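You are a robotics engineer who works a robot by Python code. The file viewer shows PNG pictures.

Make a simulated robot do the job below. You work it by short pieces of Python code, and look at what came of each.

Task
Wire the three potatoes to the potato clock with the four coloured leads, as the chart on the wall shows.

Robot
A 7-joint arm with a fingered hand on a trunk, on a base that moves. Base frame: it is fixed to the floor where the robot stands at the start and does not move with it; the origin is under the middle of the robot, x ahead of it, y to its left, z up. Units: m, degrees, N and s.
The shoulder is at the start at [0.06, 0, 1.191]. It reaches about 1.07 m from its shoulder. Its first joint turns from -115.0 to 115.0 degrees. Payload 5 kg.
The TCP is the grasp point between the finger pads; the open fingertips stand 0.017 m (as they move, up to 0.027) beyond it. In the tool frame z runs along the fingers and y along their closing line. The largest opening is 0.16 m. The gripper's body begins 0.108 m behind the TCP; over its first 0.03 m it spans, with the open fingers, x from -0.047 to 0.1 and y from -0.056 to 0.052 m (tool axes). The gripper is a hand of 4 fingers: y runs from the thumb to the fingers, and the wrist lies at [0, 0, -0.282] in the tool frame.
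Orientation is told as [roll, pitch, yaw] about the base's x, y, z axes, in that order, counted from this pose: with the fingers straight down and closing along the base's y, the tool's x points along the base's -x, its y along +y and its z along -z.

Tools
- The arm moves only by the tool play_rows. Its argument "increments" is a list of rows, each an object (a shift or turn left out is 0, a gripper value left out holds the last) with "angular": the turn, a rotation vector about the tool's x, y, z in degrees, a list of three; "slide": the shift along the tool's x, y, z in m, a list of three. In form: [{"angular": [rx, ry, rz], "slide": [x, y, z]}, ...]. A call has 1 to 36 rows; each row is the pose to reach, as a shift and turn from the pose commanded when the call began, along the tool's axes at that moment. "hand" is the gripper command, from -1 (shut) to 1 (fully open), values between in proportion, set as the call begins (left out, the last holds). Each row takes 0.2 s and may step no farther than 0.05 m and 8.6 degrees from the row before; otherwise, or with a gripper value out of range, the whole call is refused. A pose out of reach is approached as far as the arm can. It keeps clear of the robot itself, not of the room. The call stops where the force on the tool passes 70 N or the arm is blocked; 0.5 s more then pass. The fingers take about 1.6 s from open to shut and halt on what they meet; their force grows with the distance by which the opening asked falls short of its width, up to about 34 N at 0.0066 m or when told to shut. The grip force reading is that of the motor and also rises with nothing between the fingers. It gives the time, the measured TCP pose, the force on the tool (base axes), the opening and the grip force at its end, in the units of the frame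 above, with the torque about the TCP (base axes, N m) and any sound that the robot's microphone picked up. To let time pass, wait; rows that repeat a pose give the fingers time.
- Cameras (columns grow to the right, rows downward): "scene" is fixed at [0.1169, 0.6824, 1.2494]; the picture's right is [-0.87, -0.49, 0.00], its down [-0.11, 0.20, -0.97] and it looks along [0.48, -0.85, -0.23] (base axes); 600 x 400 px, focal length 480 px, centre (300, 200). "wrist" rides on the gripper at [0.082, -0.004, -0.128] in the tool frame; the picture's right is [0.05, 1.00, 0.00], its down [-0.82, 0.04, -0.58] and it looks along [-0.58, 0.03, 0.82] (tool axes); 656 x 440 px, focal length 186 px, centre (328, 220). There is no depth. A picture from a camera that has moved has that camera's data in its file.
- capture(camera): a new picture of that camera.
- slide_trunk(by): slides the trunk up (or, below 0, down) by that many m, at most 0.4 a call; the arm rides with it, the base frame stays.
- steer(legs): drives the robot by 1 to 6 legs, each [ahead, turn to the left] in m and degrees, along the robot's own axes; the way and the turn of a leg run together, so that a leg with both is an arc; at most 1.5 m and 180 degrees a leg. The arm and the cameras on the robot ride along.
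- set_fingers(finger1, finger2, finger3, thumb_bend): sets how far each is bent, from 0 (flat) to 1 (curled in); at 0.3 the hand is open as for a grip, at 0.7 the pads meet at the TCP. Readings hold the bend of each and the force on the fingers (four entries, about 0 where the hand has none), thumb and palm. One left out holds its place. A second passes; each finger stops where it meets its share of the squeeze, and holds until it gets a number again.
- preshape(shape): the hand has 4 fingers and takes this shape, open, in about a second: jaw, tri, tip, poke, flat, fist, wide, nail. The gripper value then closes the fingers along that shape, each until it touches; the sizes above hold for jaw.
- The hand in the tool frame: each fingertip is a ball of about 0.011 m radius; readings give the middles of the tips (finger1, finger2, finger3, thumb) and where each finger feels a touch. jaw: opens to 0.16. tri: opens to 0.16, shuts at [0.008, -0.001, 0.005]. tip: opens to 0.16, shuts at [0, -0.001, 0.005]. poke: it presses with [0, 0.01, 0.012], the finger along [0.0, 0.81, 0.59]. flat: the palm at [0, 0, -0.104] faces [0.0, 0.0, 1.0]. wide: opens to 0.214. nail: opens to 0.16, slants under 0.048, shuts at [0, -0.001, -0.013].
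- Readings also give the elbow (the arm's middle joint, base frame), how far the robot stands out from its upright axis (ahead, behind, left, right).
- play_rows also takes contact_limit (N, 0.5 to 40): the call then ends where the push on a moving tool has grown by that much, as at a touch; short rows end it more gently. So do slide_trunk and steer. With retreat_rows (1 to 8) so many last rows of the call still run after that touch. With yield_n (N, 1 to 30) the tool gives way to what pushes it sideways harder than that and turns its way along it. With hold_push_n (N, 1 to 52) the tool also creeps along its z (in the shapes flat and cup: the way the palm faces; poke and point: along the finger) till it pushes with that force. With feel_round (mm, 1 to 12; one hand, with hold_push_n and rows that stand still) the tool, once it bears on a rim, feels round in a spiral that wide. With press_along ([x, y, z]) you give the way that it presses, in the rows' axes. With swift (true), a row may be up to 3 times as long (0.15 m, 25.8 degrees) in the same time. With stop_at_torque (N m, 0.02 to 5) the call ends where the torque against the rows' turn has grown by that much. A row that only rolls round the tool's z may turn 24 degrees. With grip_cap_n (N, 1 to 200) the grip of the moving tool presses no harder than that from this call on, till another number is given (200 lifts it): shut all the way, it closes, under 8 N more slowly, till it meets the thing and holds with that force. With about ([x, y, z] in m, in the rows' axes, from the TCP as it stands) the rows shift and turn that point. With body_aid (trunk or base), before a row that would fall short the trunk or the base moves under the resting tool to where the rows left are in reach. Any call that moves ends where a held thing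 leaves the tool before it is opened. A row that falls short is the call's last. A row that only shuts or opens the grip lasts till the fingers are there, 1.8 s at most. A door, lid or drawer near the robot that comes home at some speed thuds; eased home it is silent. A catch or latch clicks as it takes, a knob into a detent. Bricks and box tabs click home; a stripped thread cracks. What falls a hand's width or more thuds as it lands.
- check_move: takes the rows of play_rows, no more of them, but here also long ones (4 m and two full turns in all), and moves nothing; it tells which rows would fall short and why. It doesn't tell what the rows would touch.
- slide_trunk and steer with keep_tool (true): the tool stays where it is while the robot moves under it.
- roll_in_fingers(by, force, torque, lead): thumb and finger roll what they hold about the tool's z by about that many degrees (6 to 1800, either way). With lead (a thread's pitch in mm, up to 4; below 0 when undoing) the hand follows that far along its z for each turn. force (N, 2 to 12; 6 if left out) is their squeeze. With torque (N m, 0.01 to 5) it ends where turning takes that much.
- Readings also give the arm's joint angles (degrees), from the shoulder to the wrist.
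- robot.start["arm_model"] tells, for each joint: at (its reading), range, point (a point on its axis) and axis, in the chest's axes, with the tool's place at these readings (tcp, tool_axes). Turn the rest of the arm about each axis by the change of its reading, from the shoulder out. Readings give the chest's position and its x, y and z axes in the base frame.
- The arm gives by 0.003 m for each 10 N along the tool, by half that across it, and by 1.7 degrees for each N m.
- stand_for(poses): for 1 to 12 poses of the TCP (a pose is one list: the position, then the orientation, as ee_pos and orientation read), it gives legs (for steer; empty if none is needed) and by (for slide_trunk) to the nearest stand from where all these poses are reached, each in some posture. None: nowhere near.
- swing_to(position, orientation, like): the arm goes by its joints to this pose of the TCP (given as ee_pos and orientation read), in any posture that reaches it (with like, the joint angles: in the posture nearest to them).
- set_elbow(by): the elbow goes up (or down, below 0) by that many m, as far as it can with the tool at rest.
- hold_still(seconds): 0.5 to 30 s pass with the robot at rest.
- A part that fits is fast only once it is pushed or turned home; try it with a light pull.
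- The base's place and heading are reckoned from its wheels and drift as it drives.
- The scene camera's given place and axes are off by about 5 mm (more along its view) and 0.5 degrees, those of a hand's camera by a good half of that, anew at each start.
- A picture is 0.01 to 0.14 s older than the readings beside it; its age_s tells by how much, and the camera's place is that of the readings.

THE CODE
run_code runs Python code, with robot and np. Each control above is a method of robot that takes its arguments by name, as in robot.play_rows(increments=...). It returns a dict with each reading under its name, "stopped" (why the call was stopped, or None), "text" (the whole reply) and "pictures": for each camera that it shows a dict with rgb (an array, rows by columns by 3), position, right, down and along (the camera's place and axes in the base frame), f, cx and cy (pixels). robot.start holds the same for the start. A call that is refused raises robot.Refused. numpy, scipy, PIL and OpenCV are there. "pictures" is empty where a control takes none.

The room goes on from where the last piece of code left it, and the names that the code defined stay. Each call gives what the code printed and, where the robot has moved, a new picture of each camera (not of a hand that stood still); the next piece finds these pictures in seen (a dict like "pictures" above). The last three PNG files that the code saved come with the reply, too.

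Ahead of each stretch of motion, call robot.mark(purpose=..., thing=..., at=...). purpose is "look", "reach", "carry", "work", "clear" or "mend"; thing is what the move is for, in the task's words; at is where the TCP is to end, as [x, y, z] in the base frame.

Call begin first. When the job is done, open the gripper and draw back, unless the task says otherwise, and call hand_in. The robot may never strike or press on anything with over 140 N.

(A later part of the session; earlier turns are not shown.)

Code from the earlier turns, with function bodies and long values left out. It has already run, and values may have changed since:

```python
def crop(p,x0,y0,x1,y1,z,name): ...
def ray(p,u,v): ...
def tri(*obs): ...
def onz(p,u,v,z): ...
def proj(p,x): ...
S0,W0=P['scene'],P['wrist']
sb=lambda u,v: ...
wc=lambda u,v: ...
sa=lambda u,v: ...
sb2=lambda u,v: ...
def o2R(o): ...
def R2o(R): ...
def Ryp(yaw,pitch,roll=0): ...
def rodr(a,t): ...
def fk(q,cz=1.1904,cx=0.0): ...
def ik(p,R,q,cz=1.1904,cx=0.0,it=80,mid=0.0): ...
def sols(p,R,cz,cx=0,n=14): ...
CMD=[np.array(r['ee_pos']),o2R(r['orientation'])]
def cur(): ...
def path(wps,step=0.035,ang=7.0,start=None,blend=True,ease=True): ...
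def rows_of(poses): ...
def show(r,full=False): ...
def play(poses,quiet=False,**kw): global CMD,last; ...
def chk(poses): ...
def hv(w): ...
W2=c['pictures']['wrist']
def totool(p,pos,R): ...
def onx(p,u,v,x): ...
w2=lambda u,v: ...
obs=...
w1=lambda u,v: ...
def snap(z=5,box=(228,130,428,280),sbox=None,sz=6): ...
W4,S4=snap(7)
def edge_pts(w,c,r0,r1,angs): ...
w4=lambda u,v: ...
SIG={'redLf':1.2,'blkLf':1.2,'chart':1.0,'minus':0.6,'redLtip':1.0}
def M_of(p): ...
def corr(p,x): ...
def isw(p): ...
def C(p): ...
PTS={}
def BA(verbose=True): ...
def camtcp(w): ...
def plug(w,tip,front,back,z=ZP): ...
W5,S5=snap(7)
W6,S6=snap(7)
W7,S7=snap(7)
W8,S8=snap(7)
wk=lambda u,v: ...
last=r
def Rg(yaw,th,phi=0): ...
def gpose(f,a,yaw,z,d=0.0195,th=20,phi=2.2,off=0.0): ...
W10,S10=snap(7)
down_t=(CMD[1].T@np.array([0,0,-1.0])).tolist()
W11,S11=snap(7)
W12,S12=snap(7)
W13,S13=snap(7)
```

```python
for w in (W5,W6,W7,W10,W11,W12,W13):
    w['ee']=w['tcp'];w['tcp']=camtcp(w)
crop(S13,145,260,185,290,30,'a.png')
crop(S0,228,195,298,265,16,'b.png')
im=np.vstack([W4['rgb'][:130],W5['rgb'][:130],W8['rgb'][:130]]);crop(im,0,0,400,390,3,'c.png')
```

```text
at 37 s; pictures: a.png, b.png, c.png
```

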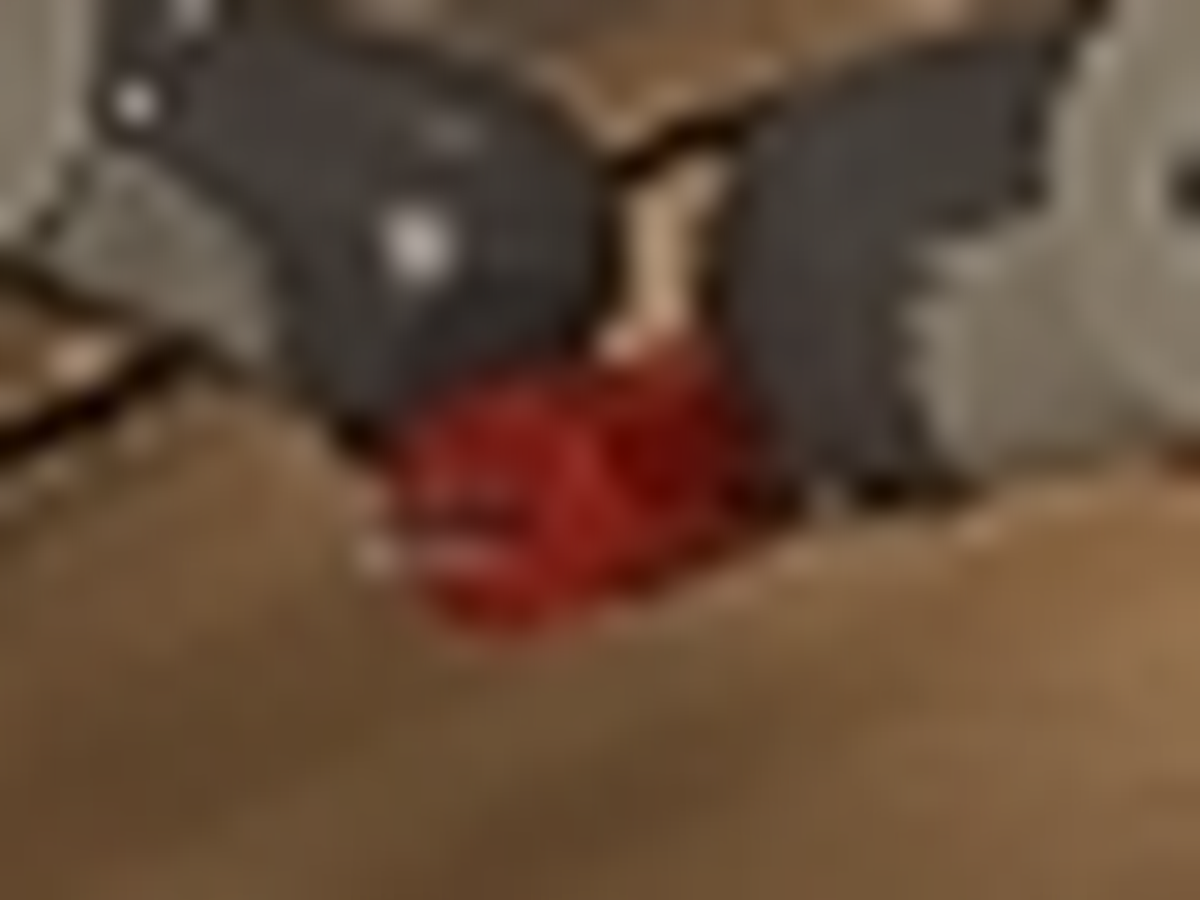

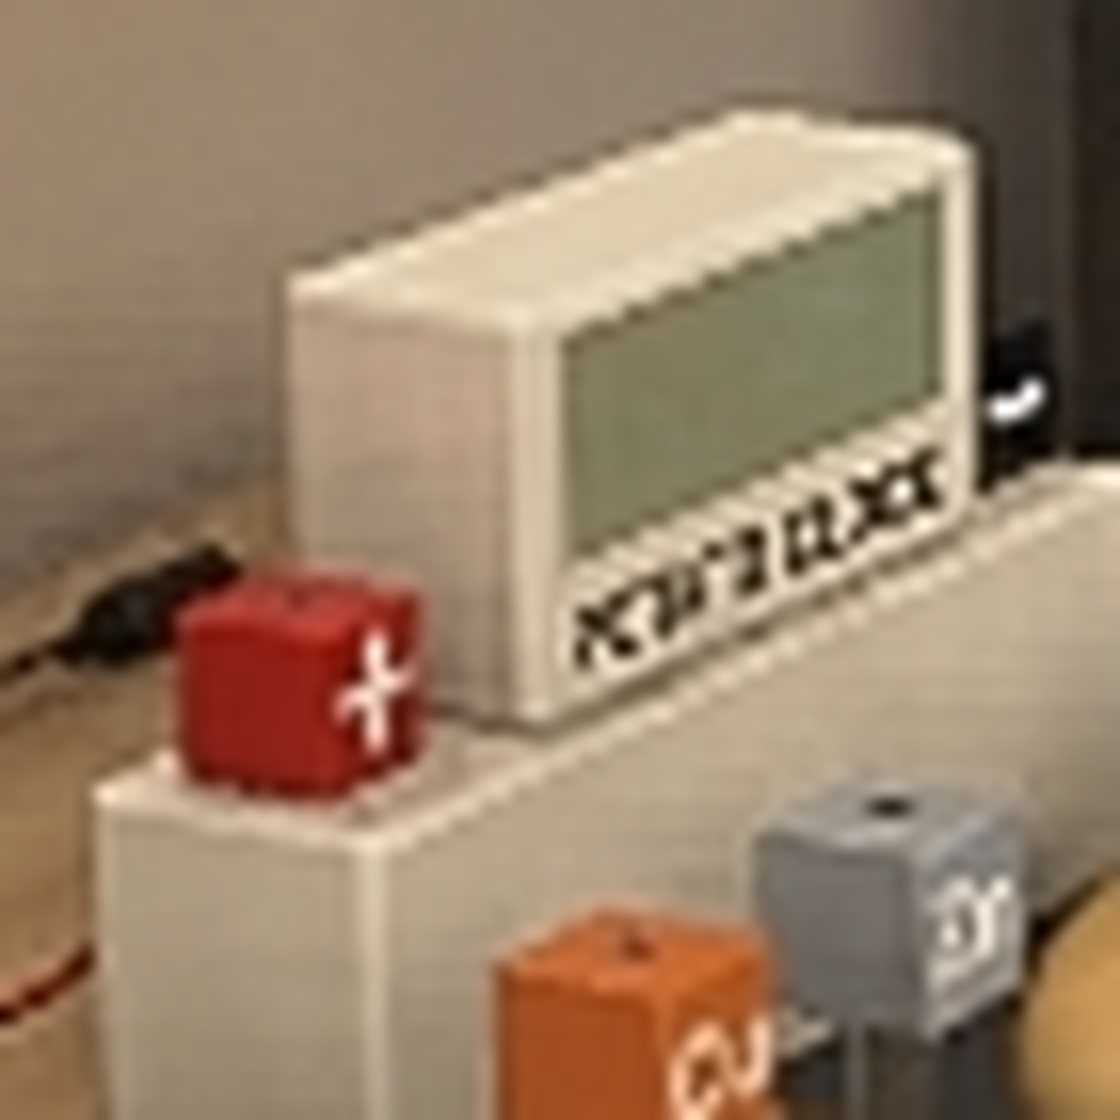

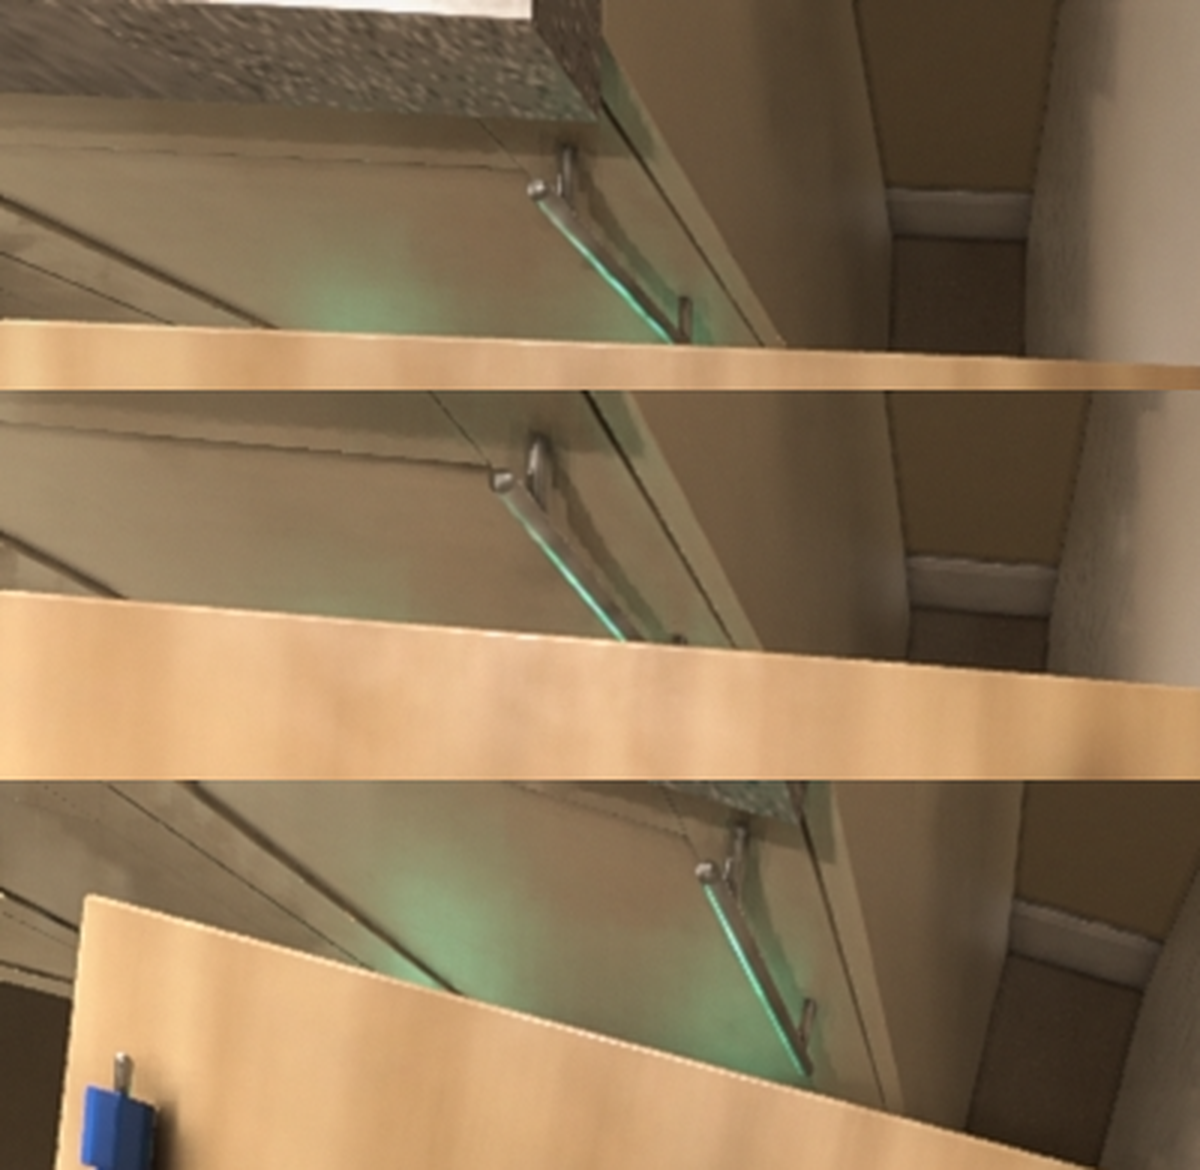

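```python
def hole(w,X,rad=4):
    u,v=proj(C(w),X);g=w['rgb'].astype(float).sum(2)
    for it in range(3):
        x0,y0=int(round(u-0.5)),int(round(v-0.5))
        if x0-rad<0 or y0-rad<0 or x0+rad>=g.shape[1] or y0+rad>=g.shape[0]: return None
        pt=g[y0-rad:y0+rad+1,x0-rad:x0+rad+1];th=(pt.min()+np.median(pt))/2
        wt=np.clip(th-pt,0,None);yy,xx=np.mgrid[y0-rad:y0+rad+1,x0-rad:x0+rad+1]
        u,v=(wt*xx).sum()/wt.sum()+0.5,(wt*yy).sum()/wt.sum()+0.5
    return u,v,pt.min()/np.median(pt)
for nm,w,ks in (('W8',W8,['Cu1','Zn1']),('W13',W13,['Cu1','Zn1','Zn2'])):
    for k in ks:
        h=hole(w,PTS[k],6);print(nm,k,h,proj(C(w),PTS[k]));obs[k].append((w,h[0],h[1]))
s13=lambda u,v:(S0,145+u/30,260+v/30)
obs['ptip']=[(W13,*wk(660,306)),s13(370,548)];obs['pfront']=[(W13,*wk(656,437)),s13(500,507)];SIG['ptip']=0.8;SIG['pfront']=0.6
BA()
pT,RT=W13['tcp']
tt,ft=[RT.T@(PTS[k]-pT) for k in('ptip','pfront')];print('tool',tt,ft,np.linalg.norm(tt-ft),np.degrees(np.arctan2(tt[2]-ft[2],tt[0]-ft[0])))
print('plus',onx(C(S0),228+298/16,195+597/16,0.5968),onz(C(S0),228+298/16,195+597/16,1.0003))
print('minus',onx(C(W2),340+593/10,75+921/10,0.5968),onz(C(W2),340+593/10,75+921/10,1.0003))
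print('counter corner',tri((C(W4),600/3,120/3),(C(W8),803/3,(818-780)/3),(C(W0),320+1305/5,80+492/5)))
print('counter top',tri((C(W4),532/3,18/3),(C(W0),320+1390/5,80+520/5)))
```

```text
W8 Cu1 (np.float64(76.33910718437572), np.float64(274.99383864217623), np.float64(0.21036585365853658)) [ 76.4304 275.992 ]
W8 Zn1 (np.float64(63.24048096192385), np.float64(338.6676686706747), np.float64(0.16247139588100687)) [ 63.2107 339.4864]
W13 Cu1 (np.float64(60.13529014844804), np.float64(260.34716599190284), np.float64(0.17563739376770537)) [ 61.2356 259.8103]
W13 Zn1 (np.float64(57.3683351468988), np.float64(322.56746463547336), np.float64(0.1417910447761194)) [ 58.3455 321.6431]
W13 Zn2 (np.float64(53.878314798973484), np.float64(401.90889649272884), np.float64(0.11698717948717949)) [ 56.1047 399.3652]
Cu1 [0.5029 0.0891 1.0014] [ 0.  -0.  -0.  -0.  -0.1  0.3 -0.1 -0.1  0.   0.1 -0.   0. ]
Zn1 [0.5029 0.0411 1.0013] [ 0.  -0.2 -0.1  0.2 -0.1  0.  -0.   0.  -0.   0.  -0.  -0.1]
Zn2 [ 0.5029 -0.036   1.0011] [-0.  -0.   0.  -0.3  0.  -0.1]
Cu2 [ 0.5028 -0.0849  1.0026] [0. 0. 0. 0.]
Cu3 [ 0.5028 -0.161   1.0017] [-0.1  0.   0.  -0.1 -0.1 -0. ]
Zn3 [ 0.503  -0.2088  1.0017] [-0.1 -0.1  0.  -0.1 -0.2 -0.1]
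minus [ 0.6032 -0.124   0.9863] [-0.2  0.   0.3 -0.1]
bNL [0.4382 0.1286 0.9253] [ 0.6  0.6 -0.1 -0.2  0.3 -0.1  0.2 -0. ]
bNR [ 0.4389 -0.2483  0.925 ] [ 0.   0.5 -0.  -0.2  0.   0.2]
bFL [0.6265 0.1301 0.9254] [-0.1 -0.4 -0.2 -0.2]
tFL [0.7828 0.2838 0.9105] [ 0.3 -0.5 -0.2 -0.1  0.1  0.2]
chart [ 0.8144 -0.2221  1.0715] [-0.4 -0.1  0.3  0.2  0.2  0.1]
redLf [0.6881 0.19   0.9202] [-1.   0.1  0.4 -0.4 -0.1 -0.8]
blkLf [0.757  0.1722 0.92  ] [-0. -0. -0. -0.]
dispFL [ 0.5799 -0.0156  1.0292] [0.1 0.5 0.5 0.3]
dispFR [ 0.5807 -0.1089  1.0298] [0.1 0.3 0.4 0.2]
dispBL [ 0.613  -0.0107  1.0307] [0.  0.1 0.1 0.1]
dispBR [ 0.6132 -0.1092  1.0305] [-0.1 -0.2 -0.3 -0.2]
redLtip [0.6872 0.2027 0.9201] [-0.1  0.1 -0.1 -0. ]
tNR [ 0.3435 -0.3374  0.9113] [0.  0.2 0.2 0. ]
tFR [ 0.8172 -0.311   0.9095] [-0.1  0.2  0.1 -0.1]
ptip [0.632  0.1933 0.9728] [ 0.1 -0.   0.2 -0. ]
pfront [0.6367 0.1801 0.9694] [ 0.1 -0.   0.1 -0. ]
sil 1 [-0.6 -0.4 -0.2 -0.1 -0.1  0.1  0.1  0.1]
sil 3 [ 0.4  0.  -0.3 -0.3 -0.5 -0.4 -0.3 -0.1]
wrist [-0.0077  0.2233  0.0968] [2.1412 1.4465 0.1697] scene [0.1062 0.2224 0.1398] [2.994  0.2559 3.5863] radii [0.0105 0.012 ]
tool [ 0.0305 -0.0025  0.0012] [ 0.0162 -0.0024 -0.0003] 0.014400970371354528 6.098070034141204
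plus [0.5968 0.0123 1.0018] [0.5997 0.0082 1.0003]
minus [ 0.5968 -0.1312  1.0057] [ 0.5986 -0.129   1.0003]
counter corner (array([0.513 , 0.3905, 0.8719]), [0.0013, 0.0018, 0.0009])
counter top (array([0.5126, 0.3899, 0.9112]), [0.0004, 0.0004])
at 37 s; pictures: none, as the robot has not moved
```

```python
ZS=1.0015
SK={k:np.array([0.5029,PTS[k][1],ZS]) for k in ('Cu1','Zn1','Zn2','Cu2','Cu3','Zn3')}
SK['plus']=np.array([0.598,0.0103,ZS]);SK['minus']=np.array([0.598,-0.130,ZS])
def ipose(tip_t,ax_t,hand_dir,X):
    """tool pose with the plug's axis straight down, its tip at X, the hand toward heading hand_dir (deg)"""
    a=np.array(ax_t,float);a/=np.linalg.norm(a);z=np.array([0,0,1.0]);h=-(z-a*(z@a));h/=np.linalg.norm(h)
    A=np.array([a,h,np.cross(a,h)]).T
    aw=np.array([0,0,-1.0]);hw=np.array([np.cos(np.radians(hand_dir)),np.sin(np.radians(hand_dir)),0])
    R=np.array([aw,hw,np.cross(aw,hw)]).T@A.T
    return np.array(X)-R@np.array(tip_t),R
TIP=tt.copy();AXP=(tt-ft)/np.linalg.norm(tt-ft)
pI,RI=ipose(TIP,AXP,90,SK['plus']+[0,0,0.012]);print(pI,R2o(RI))
pp=path([([0.64,0.14,1.04],Rg(-80,-15)),([0.615,0.06,1.075],Rg(-90,-65)),(pI+[0,0.005,0.018],RI),(pI,RI)],step=0.02,ang=6)
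print(len(pp));chk(pp+path([(pI-[0,0,0.028],RI)],start=pp[-1]))
```

```text
[0.6004 0.0082 1.044 ] [  2.7407 -83.895  -92.7564]
20
every row is in reach
fingertips at the last pose, as now bent (base frame): [[0.695, 0.008, 0.984], [0.611, 0.021, 1.016], [0.699, 0.002, 1.044], [0.583, 0.023, 1.017]]
at 37 s; pictures: scene, wrist
```

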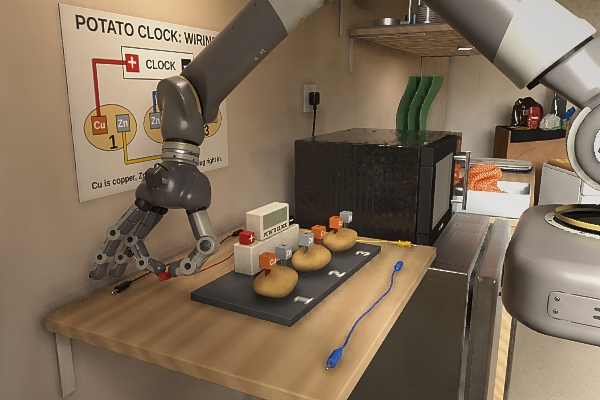

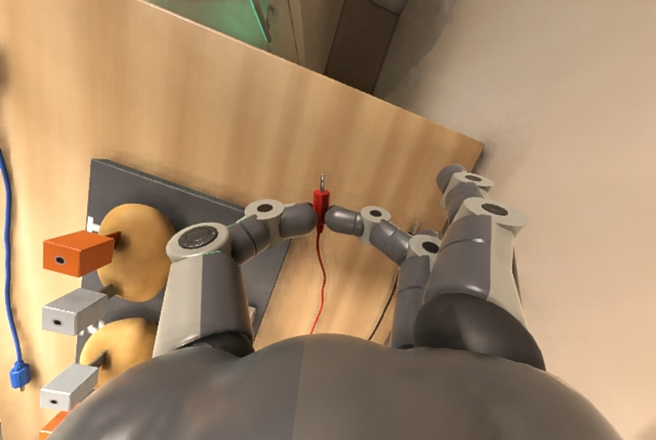

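```python
robot.mark(purpose="carry",thing="red lead to the clock's plus socket",at=list(pI))
pp=path([([0.64,0.14,1.03],Rg(-80,-10)),([0.608,0.04,1.075],Rg(-90,-55))],step=0.022,ang=6)
r=play(pp)
def snap(z=7,box=(228,130,428,280),sbox=None,sz=6):
    w=robot.capture(camera='wrist')['pictures']['wrist'];w['ee']=cur();w['tcp']=camtcp(w);w['tips']=np.array(last['fingertips'])
    sc=robot.capture(camera='scene')['pictures']['scene']
    crop(w,*box,z,'a.png')
    if sbox is None:
        u,v=proj(sc,cur()[0]);sbox=(int(u)-70,int(v)-60,int(u)+70,int(v)+60)
    crop(sc,*sbox,sz,'b.png');print('wrist box',box,z,'scene box',sbox,sz,'camtcp',w['tcp'][0],'cmd',CMD[0])
    return w,sc
W14,S14=snap(7,box=(228,90,428,260))
print((proj(C(W14),SK['plus'])-[228,90])*7)
```

```text
stopped: None
clock 40.5; ee_pos [0.6095, 0.0401, 1.075]; orientation [-1.8, -54.9, -88.1]; wrist_force [-0.3, 0.3, 0.5]; moment [0.01, -0.04, -0.02]; gripper_width 0.0025; grasp_force 9.1; bend [0.28, 0.74, 0.28, 0.59]; finger forces [0.1, 10.3, 0.0, 0.2, 10.2, 0.0]; fingertips [[0.0302, 0.0943, 0.0047], [0.0, 0.0116, -0.0107], [-0.0298, 0.0935, 0.0047], [-0.0013, -0.017, -0.0134]]; joint angles [-46.0, 44.8, -28.9, 88.0, -58.3, 91.4, 6.8]
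   touch [None, [0.0025, 0.0037, -0.0011], None, [0.0022, -0.0088, -0.0021]]
   joints allow a turn about the tool's z of [230.0, -180.0]
wrist box (228, 90, 428, 260) 7 scene box (163, 133, 303, 253) 6 camtcp [0.6108 0.0406 1.0746] cmd [0.608 0.04  1.075]
[608.4907 321.5315]
at 40 s; pictures: scene, wrist, a.png, b.png
```

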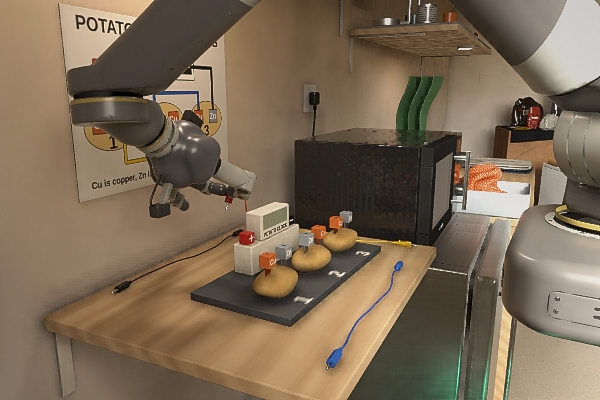

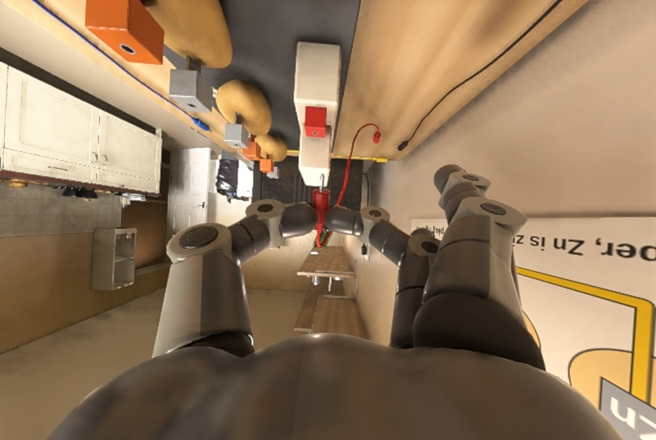

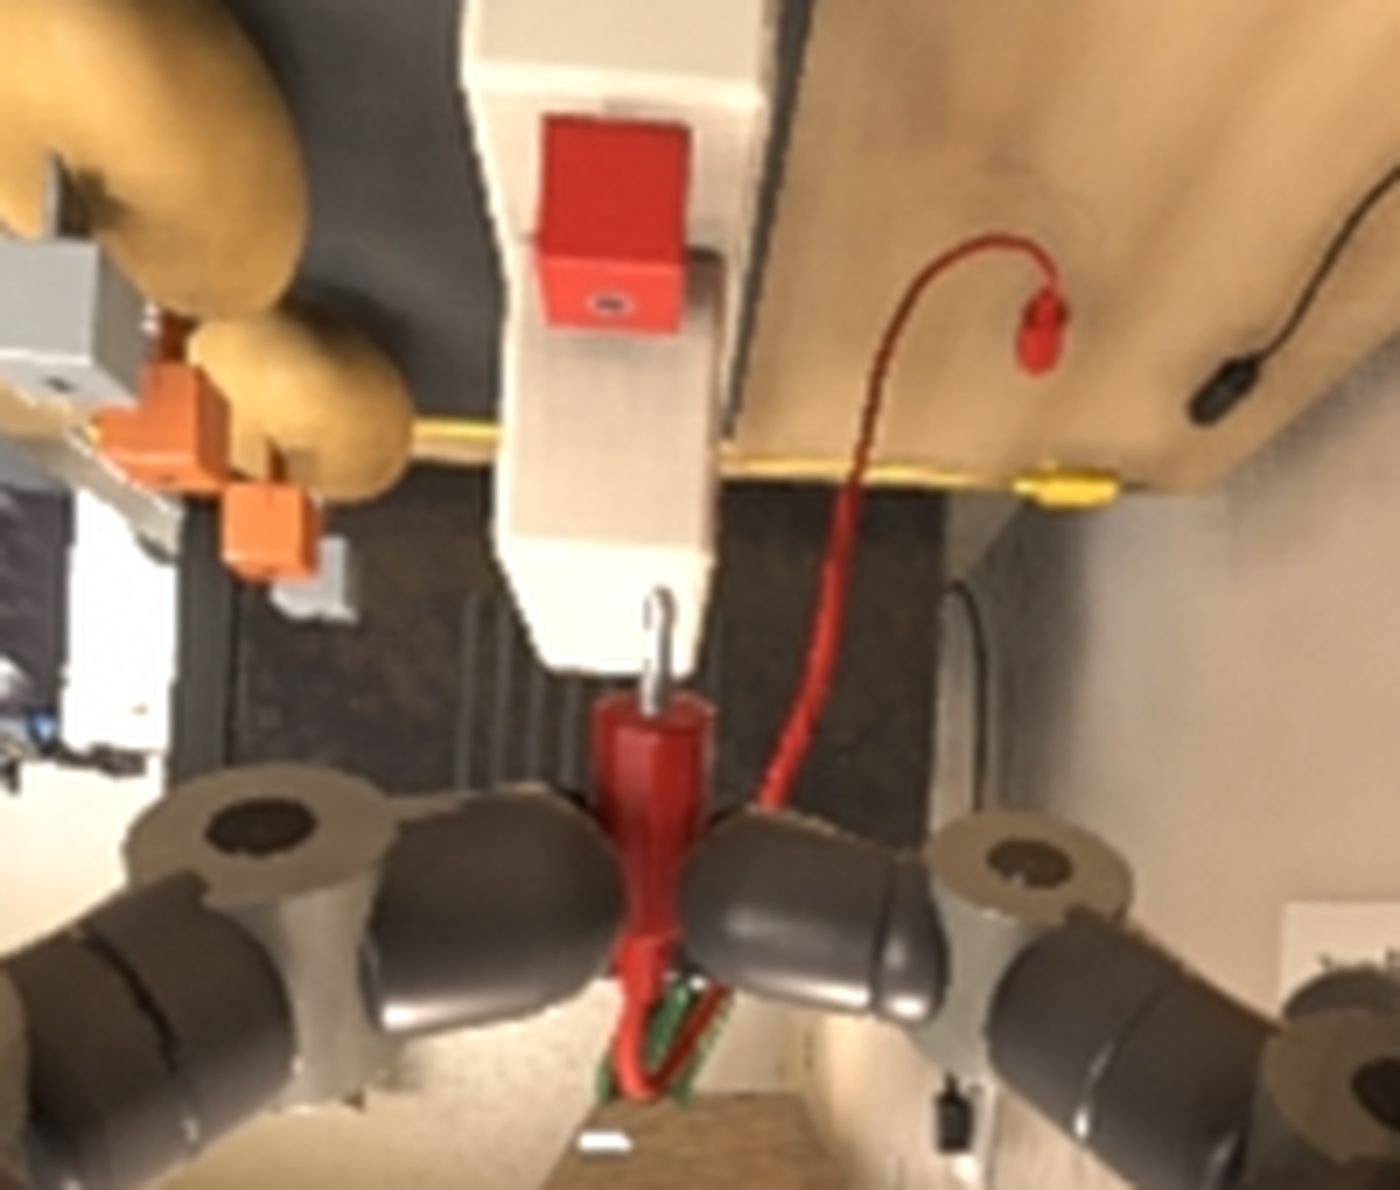

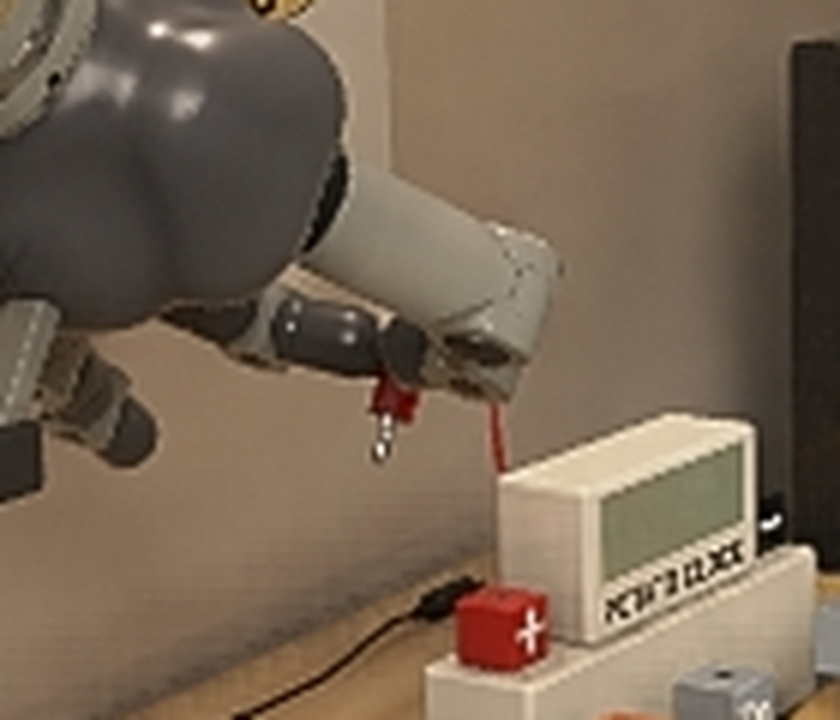

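```python
w14=lambda u,v:(W14,228+u/7,90+v/7)
obs['plus']=[(S0,228+298/16,195+597/16),w14(609,303)]
for k in ('Cu1','Zn1'):
    h=hole(W14,PTS[k],5);print(k,h,proj(C(W14),PTS[k]));obs[k].append((W14,h[0],h[1]))
obs['Zn2'].append(w14(61,385))
obs['ptip2']=[w14(658,586),(S0,163+378/6,133+463/6)];SIG['ptip2']=0.7
for k in('dispFL','dispBL','dispFR','dispBR'): SIG[k]=1.2
BA()
pT,RT=W14['tcp'];print('tip tool',RT.T@(PTS['ptip2']-pT),TIP)
print('plus on z',onz(C(W14),*w14(609,303)[1:],PTS['Zn1'][2]))
```

```text
Cu1 (np.float64(127.86142625607779), np.float64(49.477633711507295), np.float64(0.14285714285714285)) [131.6377  55.1851]
Zn1 (np.float64(191.80455828963292), np.float64(105.73396530859218), np.float64(0.27065026362038663)) [193.3329 108.7295]
Cu1 [0.5033 0.0893 0.9997] [ 0.  -0.   0.  -0.  -0.1  0.3 -0.1 -0.1  0.   0.1 -0.  -0.   0.1  0. ]
Zn1 [0.5033 0.0413 0.9997] [ 0.  -0.2 -0.1  0.2 -0.   0.1 -0.   0.  -0.   0.1 -0.  -0.1  0.  -0. ]
Zn2 [ 0.5034 -0.0359  0.9996] [-0.   0.   0.1 -0.3  0.1 -0.  -0.2  0. ]
Cu2 [ 0.5033 -0.0847  1.0011] [0.  0.  0.1 0. ]
Cu3 [ 0.5034 -0.1607  1.0003] [-0.1  0.   0.  -0.  -0.1 -0. ]
Zn3 [ 0.5036 -0.2086  1.0003] [-0.1 -0.1  0.  -0.  -0.2 -0.1]
minus [ 0.6036 -0.1238  0.9849] [-0.2  0.   0.3 -0.1]
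bNL [0.4385 0.1287 0.9236] [ 0.6  0.6 -0.1 -0.2  0.3 -0.1  0.2  0. ]
bNR [ 0.4396 -0.2481  0.9236] [ 0.   0.5 -0.  -0.2  0.   0.2]
bFL [0.6268 0.1304 0.9237] [-0.1 -0.4 -0.2 -0.2]
tFL [0.7831 0.2844 0.9087] [ 0.3 -0.6 -0.2 -0.1  0.1  0.2]
chart [ 0.8152 -0.2215  1.0699] [-0.4 -0.1  0.3  0.2  0.2  0.1]
redLf [0.6884 0.1904 0.9185] [-1.1  0.1  0.5 -0.4 -0.1 -0.9]
blkLf [0.7574 0.1728 0.9182] [-0. -0. -0. -0.]
dispFL [ 0.5803 -0.0153  1.0277] [0.2 0.5 0.6 0.4]
dispFR [ 0.5812 -0.1086  1.0282] [0.1 0.3 0.4 0.2]
dispBL [ 0.6134 -0.0103  1.0291] [0.  0.1 0.1 0.1]
dispBR [ 0.6137 -0.1089  1.0289] [-0.1 -0.2 -0.2 -0.1]
redLtip [0.6875 0.2031 0.9184] [-0.1  0.1 -0.1 -0. ]
tNR [ 0.3442 -0.3373  0.91  ] [0.  0.1 0.2 0. ]
tFR [ 0.8177 -0.3106  0.9084] [-0.1  0.2  0.1 -0.2]
plus [0.5984 0.0111 0.9997] [ 0. -0.  0. -0.]
ptip [0.6323 0.1936 0.9711] [ 0.1 -0.1  0.3 -0. ]
pfront [0.6371 0.1804 0.9677] [ 0.1 -0.   0.2 -0. ]
ptip2 [0.6076 0.0554 1.0488] [ 0.  0. -0.  0.]
sil 1 [-1.  -0.6 -0.3 -0.2  0.   0.2  0.3  0.3]
sil 3 [ 0.2  0.1 -0.1 -0.  -0.2 -0.2 -0.3 -0.3]
wrist [-0.037   0.2256  0.0507] [2.425  0.962  1.7815] scene [0.0958 0.1682 0.0899] [3.2071 1.5395 3.6304] radii [0.0105 0.0123]
tip tool [ 0.0297 -0.0026  0.0026] [ 0.0305 -0.0025  0.0012]
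plus on z [0.5983 0.0112 0.9997]
at 40 s; pictures: none, as the robot has not moved
```

```python
ZS=0.9998
SK={k:np.array([0.5034,PTS[k][1],ZS]) for k in ('Cu1','Zn1','Zn2','Cu2','Cu3','Zn3')}
SK['plus']=np.array([0.5984,0.0111,ZS]);SK['minus']=np.array([0.5985,-0.1302,ZS])
TIP=np.array([0.030,-0.0026,0.002])
def resync(w):
    """take the commanded pose as the measured one (mean of the two readings)"""
    global CMD
    CMD=[(w['tcp'][0]+w['ee'][0])/2,w['tcp'][1].copy()]
resync(W14)
pI,RI=ipose(TIP,AXP,90,SK['plus']+[0,0,0.008])
r=play(path([(pI+[0,0.004,0.016],RI),(pI,RI)],step=0.012,ang=6))
W15,S15=snap(14,box=(278,140,378,230),sbox=(215,200,285,260),sz=14)
print((proj(C(W15),SK['plus'])-[278,140])*14,(proj(C(S0),SK['plus'])-[215,200])*14)
```

```text
stopped: None
clock 42.7; ee_pos [0.6003, 0.0099, 1.0356]; orientation [4.1, -84.0, -94.7]; wrist_force [-0.1, 0.2, 0.0]; moment [-0.02, 0.0, -0.01]; gripper_width 0.0023; grasp_force 8.8; bend [0.27, 0.74, 0.27, 0.59]; finger forces [0.0, 8.5, 0.1, 0.0, 8.5, 0.0]; fingertips [[0.0297, 0.0949, 0.0051], [0.0, 0.0116, -0.0107], [-0.0303, 0.0945, 0.0043], [-0.0013, -0.017, -0.0134]]; joint angles [-52.2, 65.5, -35.8, 85.2, -70.6, 101.7, 13.1]
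   touch [None, [0.0017, 0.0034, -0.0008], None, [0.0032, -0.0094, -0.0011]]
   joints allow a turn about the tool's z of [190.0, -180.0]
wrist box (278, 140, 378, 230) 14 scene box (215, 200, 285, 260) 14 camtcp [0.6005 0.0096 1.0375] cmd [0.6008 0.0099 1.0379]
[624.4379 322.258 ] [442.4952 451.3645]
at 43 s; pictures: scene, wrist, a.png, b.png
```

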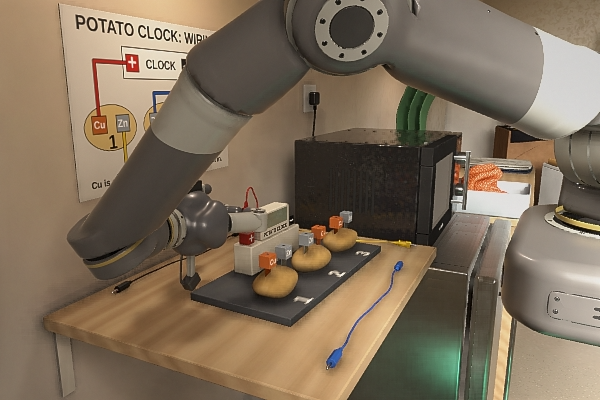

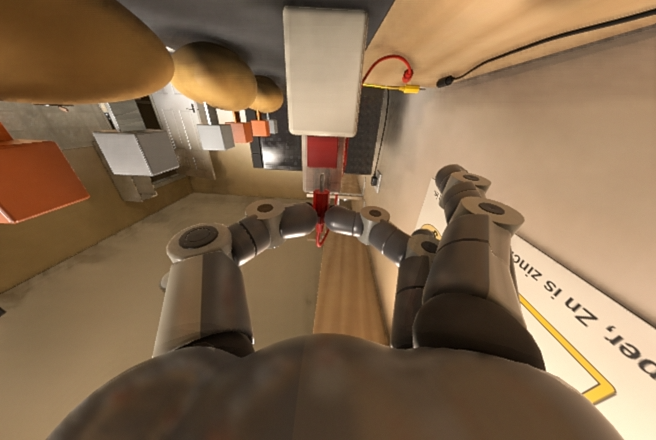

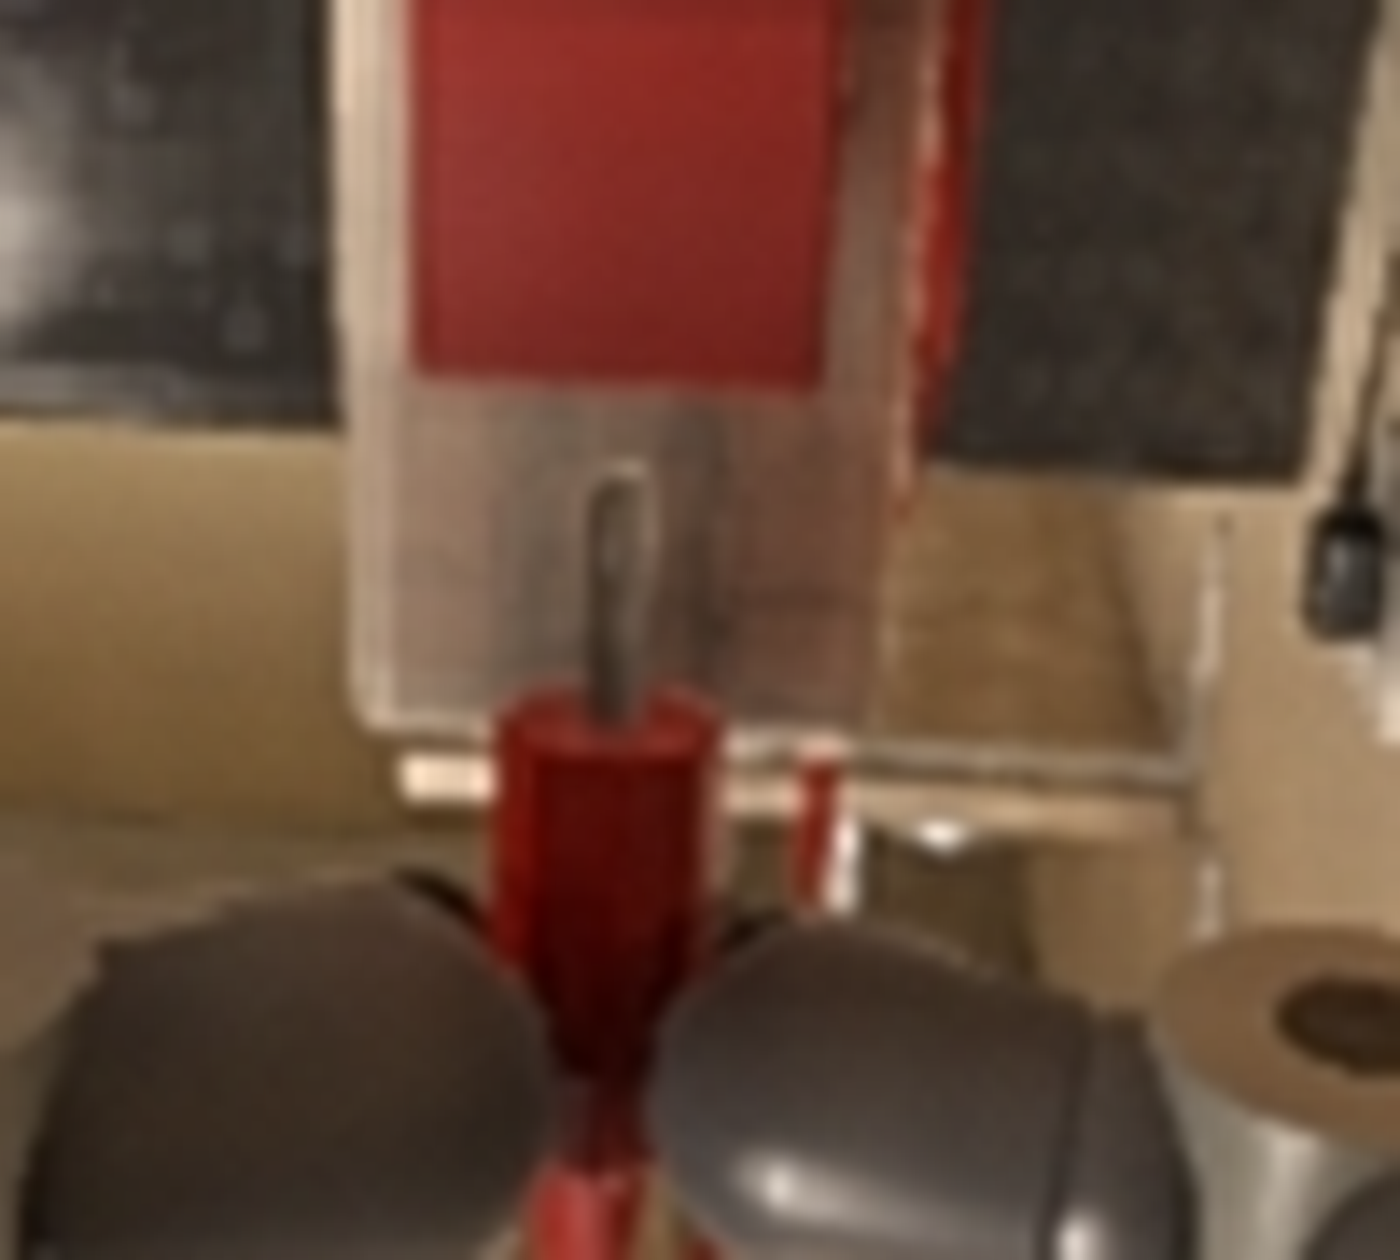

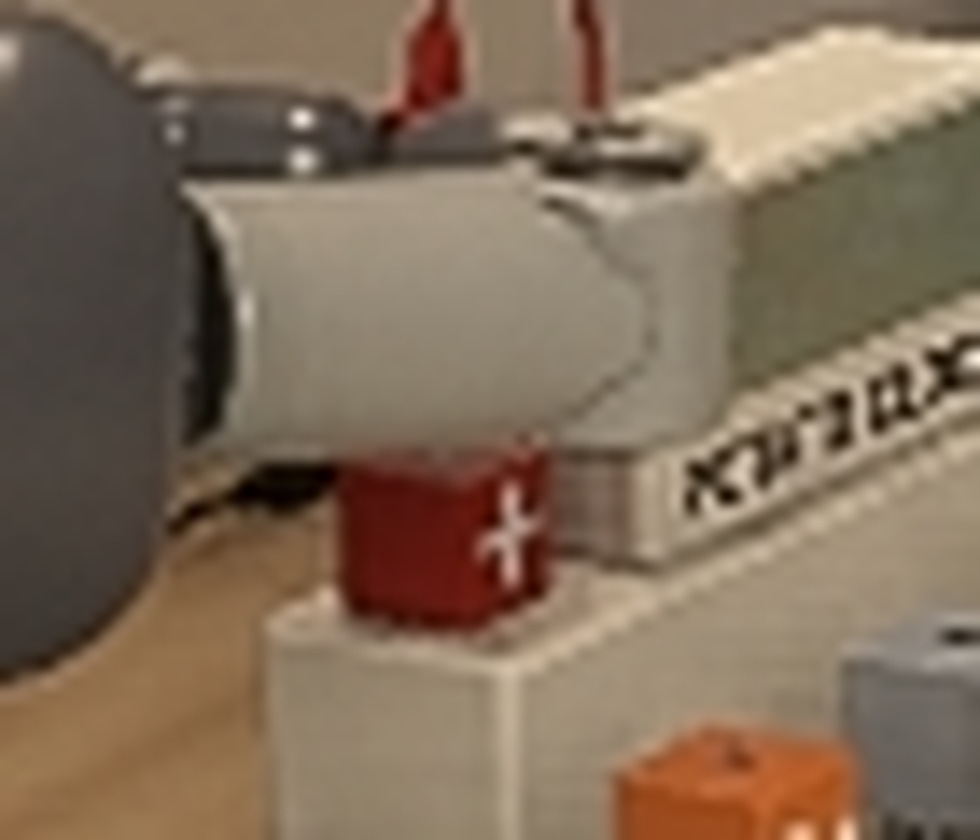

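```python
print('camera bottom',onx(C(S0),192,291,0.598))
robot.mark(purpose="work",thing="red lead into the clock's plus socket",at=list(pI-[0,0,0.022]))
r=play(path([(pI-[0,0,0.024],RI)],step=0.002,ease=False),contact_limit=4)
print('tip',cur()[0]+cur()[1]@TIP)
W16,S16=snap(14,box=(278,140,378,230),sbox=(215,200,285,260),sz=14)
```

```text
camera bottom [0.598  0.1584 0.9444]
stopped: stopped in row 9: the force on the tool changed by as much as was asked; the commanded pose now lies on the row's line, as far along as the tool got
clock 45.1; ee_pos [0.6009, 0.0112, 1.0212]; orientation [3.9, -84.0, -94.6]; wrist_force [0.0, 0.6, -0.5]; moment [0.0, -0.02, 0.01]; gripper_width 0.0019; grasp_force 20.0; bend [0.27, 0.74, 0.27, 0.59]; finger forces [0.0, 16.1, 0.0, 0.0, 15.9, 0.0]; fingertips [[0.0297, 0.0949, 0.0051], [0.0, 0.0116, -0.0107], [-0.0303, 0.0945, 0.0043], [-0.0013, -0.017, -0.0134]]; joint angles [-51.7, 66.9, -35.1, 84.5, -70.0, 101.2, 14.2]
   touch [None, [-0.005, 0.0035, -0.0006], None, [-0.006, -0.0094, -0.001]]
   joints allow a turn about the tool's z of [190.0, -180.0]
   stopped in row 9 the force on the tool changed by as much as was asked; the commanded pose now lies on the row's line, as far along as the tool got
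tip [0.5985 0.0124 0.9911]
wrist box (278, 140, 378, 230) 14 scene box (215, 200, 285, 260) 14 camtcp [0.6004 0.0107 1.0231] cmd [0.6009 0.0112 1.0212]
at 45 s; pictures: scene, wrist, a.png, b.png
```

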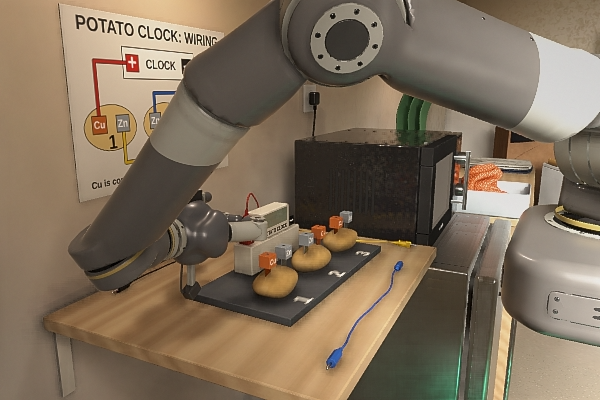

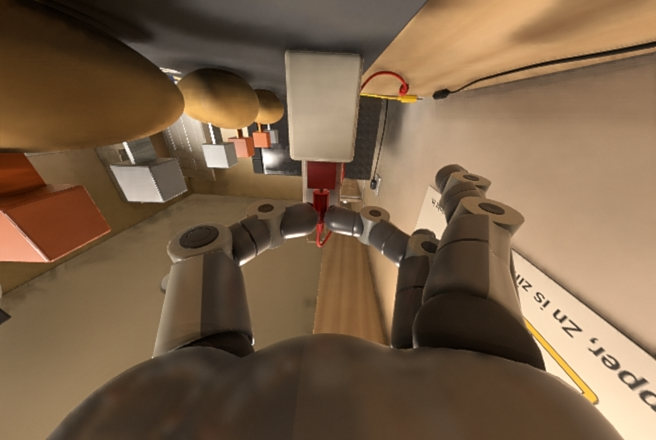

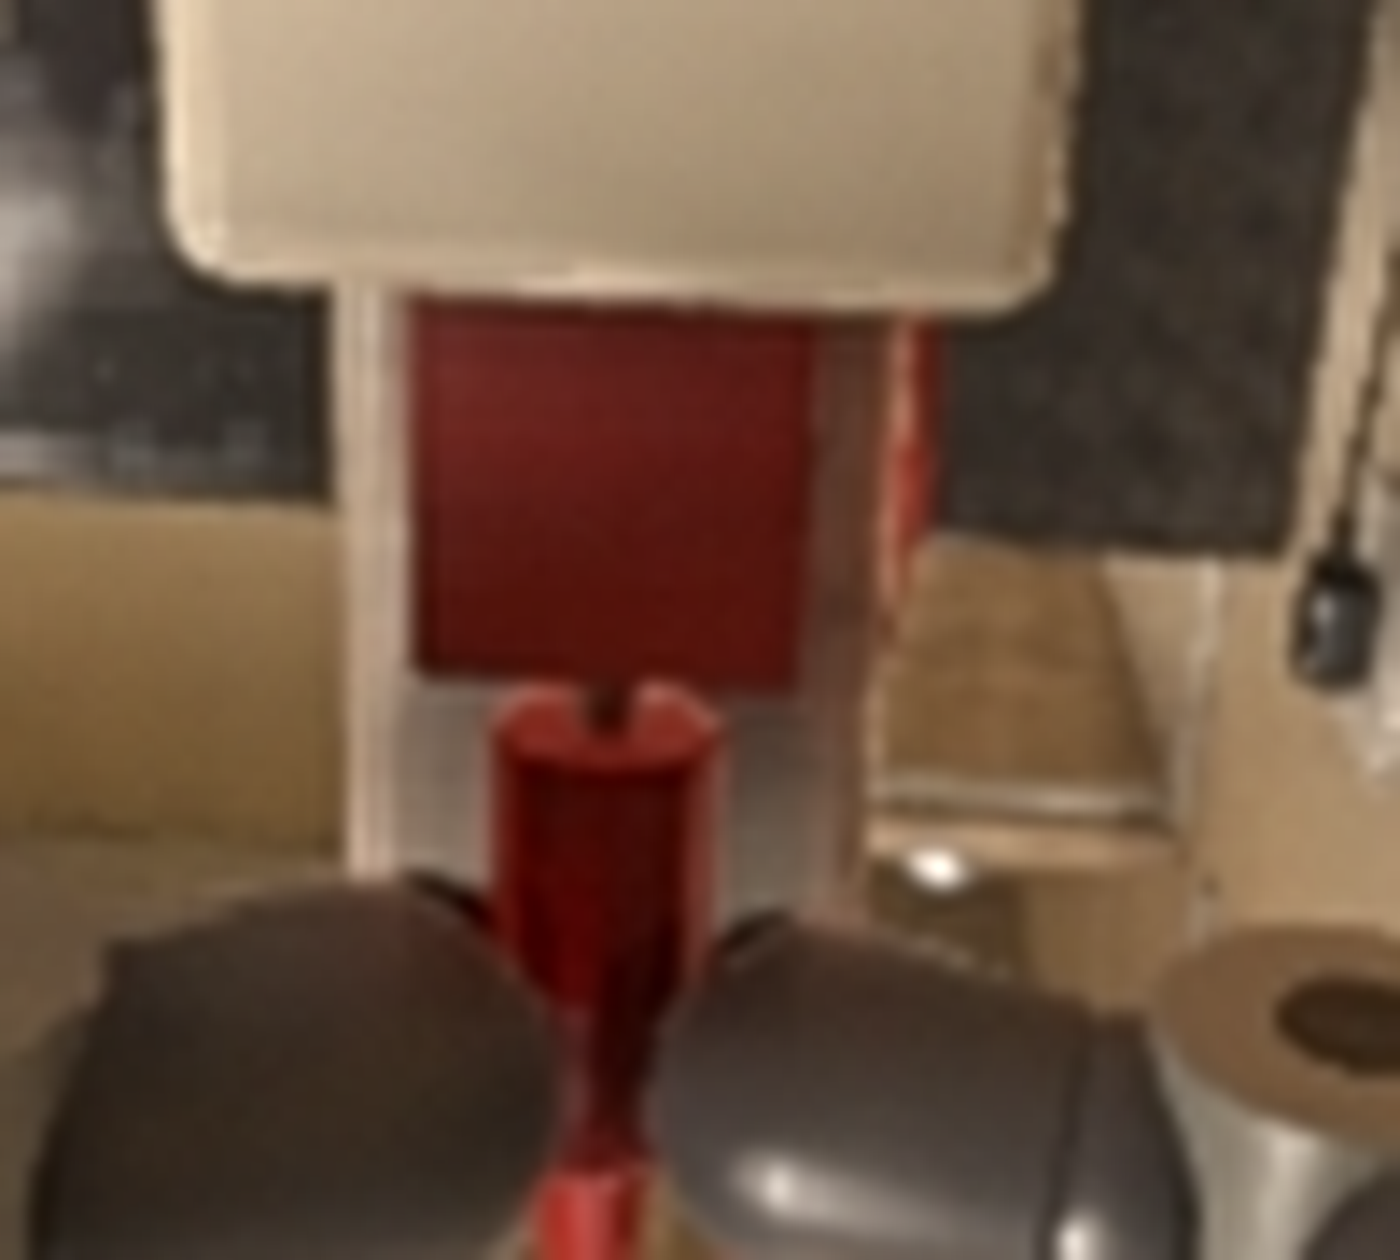

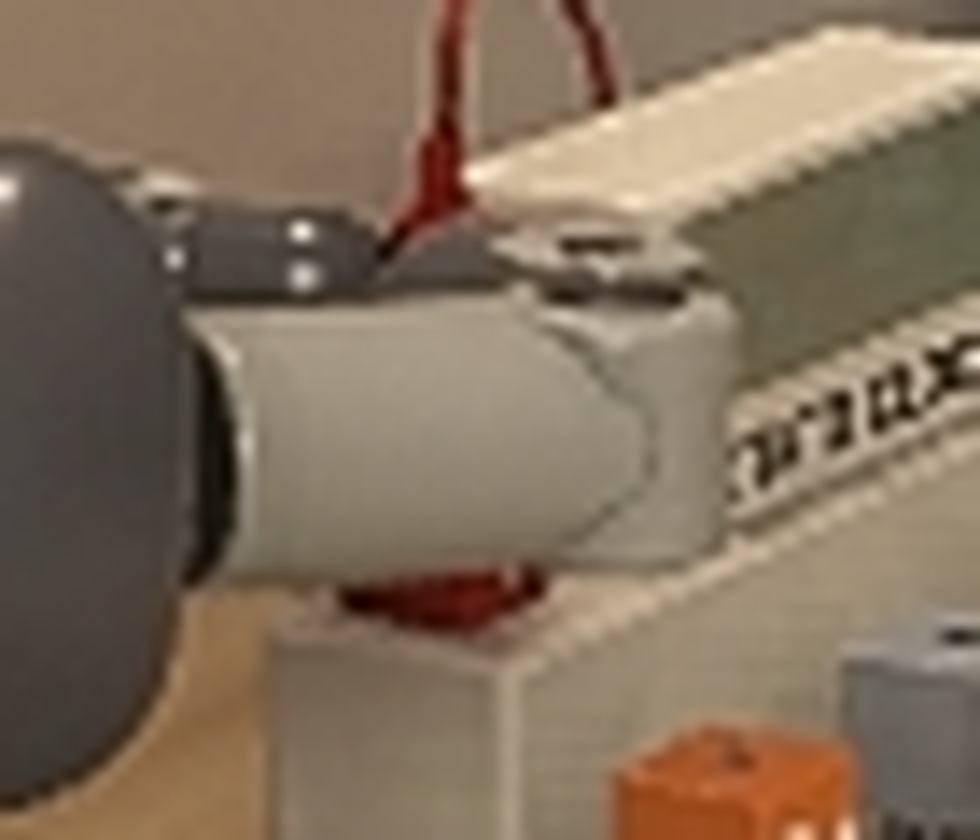

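```python
resync(W16)
p0=CMD[0].copy()
r=play(path([(p0-[0,0,0.012],CMD[1])],step=0.0015,ease=False),contact_limit=18)
print(r['text'])
W17,S17=snap(14,box=(278,140,378,230),sbox=(215,200,285,260),sz=14)
```

```text
stopped: stopped in row 8: the held thing left the tool; the commanded pose is now the measured one
clock 47.4; ee_pos [0.5982, 0.0122, 1.0109]; orientation [3.9, -84.0, -94.5]; wrist_force [-1.1, 2.9, 0.6]; moment [-0.01, -0.04, 0.01]; gripper_width 0.0; grasp_force 6.3; bend [0.18, 0.77, 0.17, 0.87]; finger forces [0.0, 0.0, 0.0, 0.0, 0.1, 0.0]; fingertips [[0.0299, 0.1062, -0.0009], [0.0006, 0.0043, -0.0141], [-0.0307, 0.1077, -0.0009], [-0.0001, -0.014, -0.0145]]; joint angles [-51.6, 67.9, -34.6, 84.1, -69.6, 101.2, 14.9]
   joints allow a turn about the tool's z of [190.0, -190.0]
   stopped in row 8 the held thing left the tool; the commanded pose is now the measured one
clock: 47.4
ee_pos: [0.5982, 0.0122, 1.0109]
orientation: [3.9, -84.0, -94.5]
wrist_force: [-1.1, 2.9, 0.6]
moment: [-0.01, -0.04, 0.01]
gripper_width: 0.0
grasp_force: 6.3
shape: nail
bend: [0.18, 0.77, 0.17, 0.87]
finger forces: [0.0, 0.0, 0.0, 0.0, 0.1, 0.0]
fingertips: [[0.0299, 0.1062, -0.0009], [0.0006, 0.0043, -0.0141], [-0.0307, 0.1077, -0.0009], [-0.0001, -0.014, -0.0145]]
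joint angles: [-51.6, 67.9, -34.6, 84.1, -69.6, 101.2, 14.9]
elbow: [0.3058, 0.2756, 1.3072]
joints allow a turn about the tool's z of: [190.0, -190.0]
trunk travel left (down, up): [-0.8, 0.19]
robot x, y, heading: [0.0022, -0.001, -0.1]
stands out: [0.719, 0.302, 0.371, 0.345]
chest position: [-0.0006, 0.0006, 1.1904]
chest axes: [[1.0, 0.0001, 0.0], [-0.0001, 1.0, -0.0005], [0.0, 0.0005, 1.0]]
stopped in row 8: the held thing left the tool; the commanded pose is now the measured one
wrist box (278, 140, 378, 230) 14 scene box (215, 200, 285, 260) 14 camtcp [0.5982 0.0121 1.0129] cmd [0.5982 0.0122 1.0109]
at 47 s; pictures: scene, wrist, a.png, b.png
```

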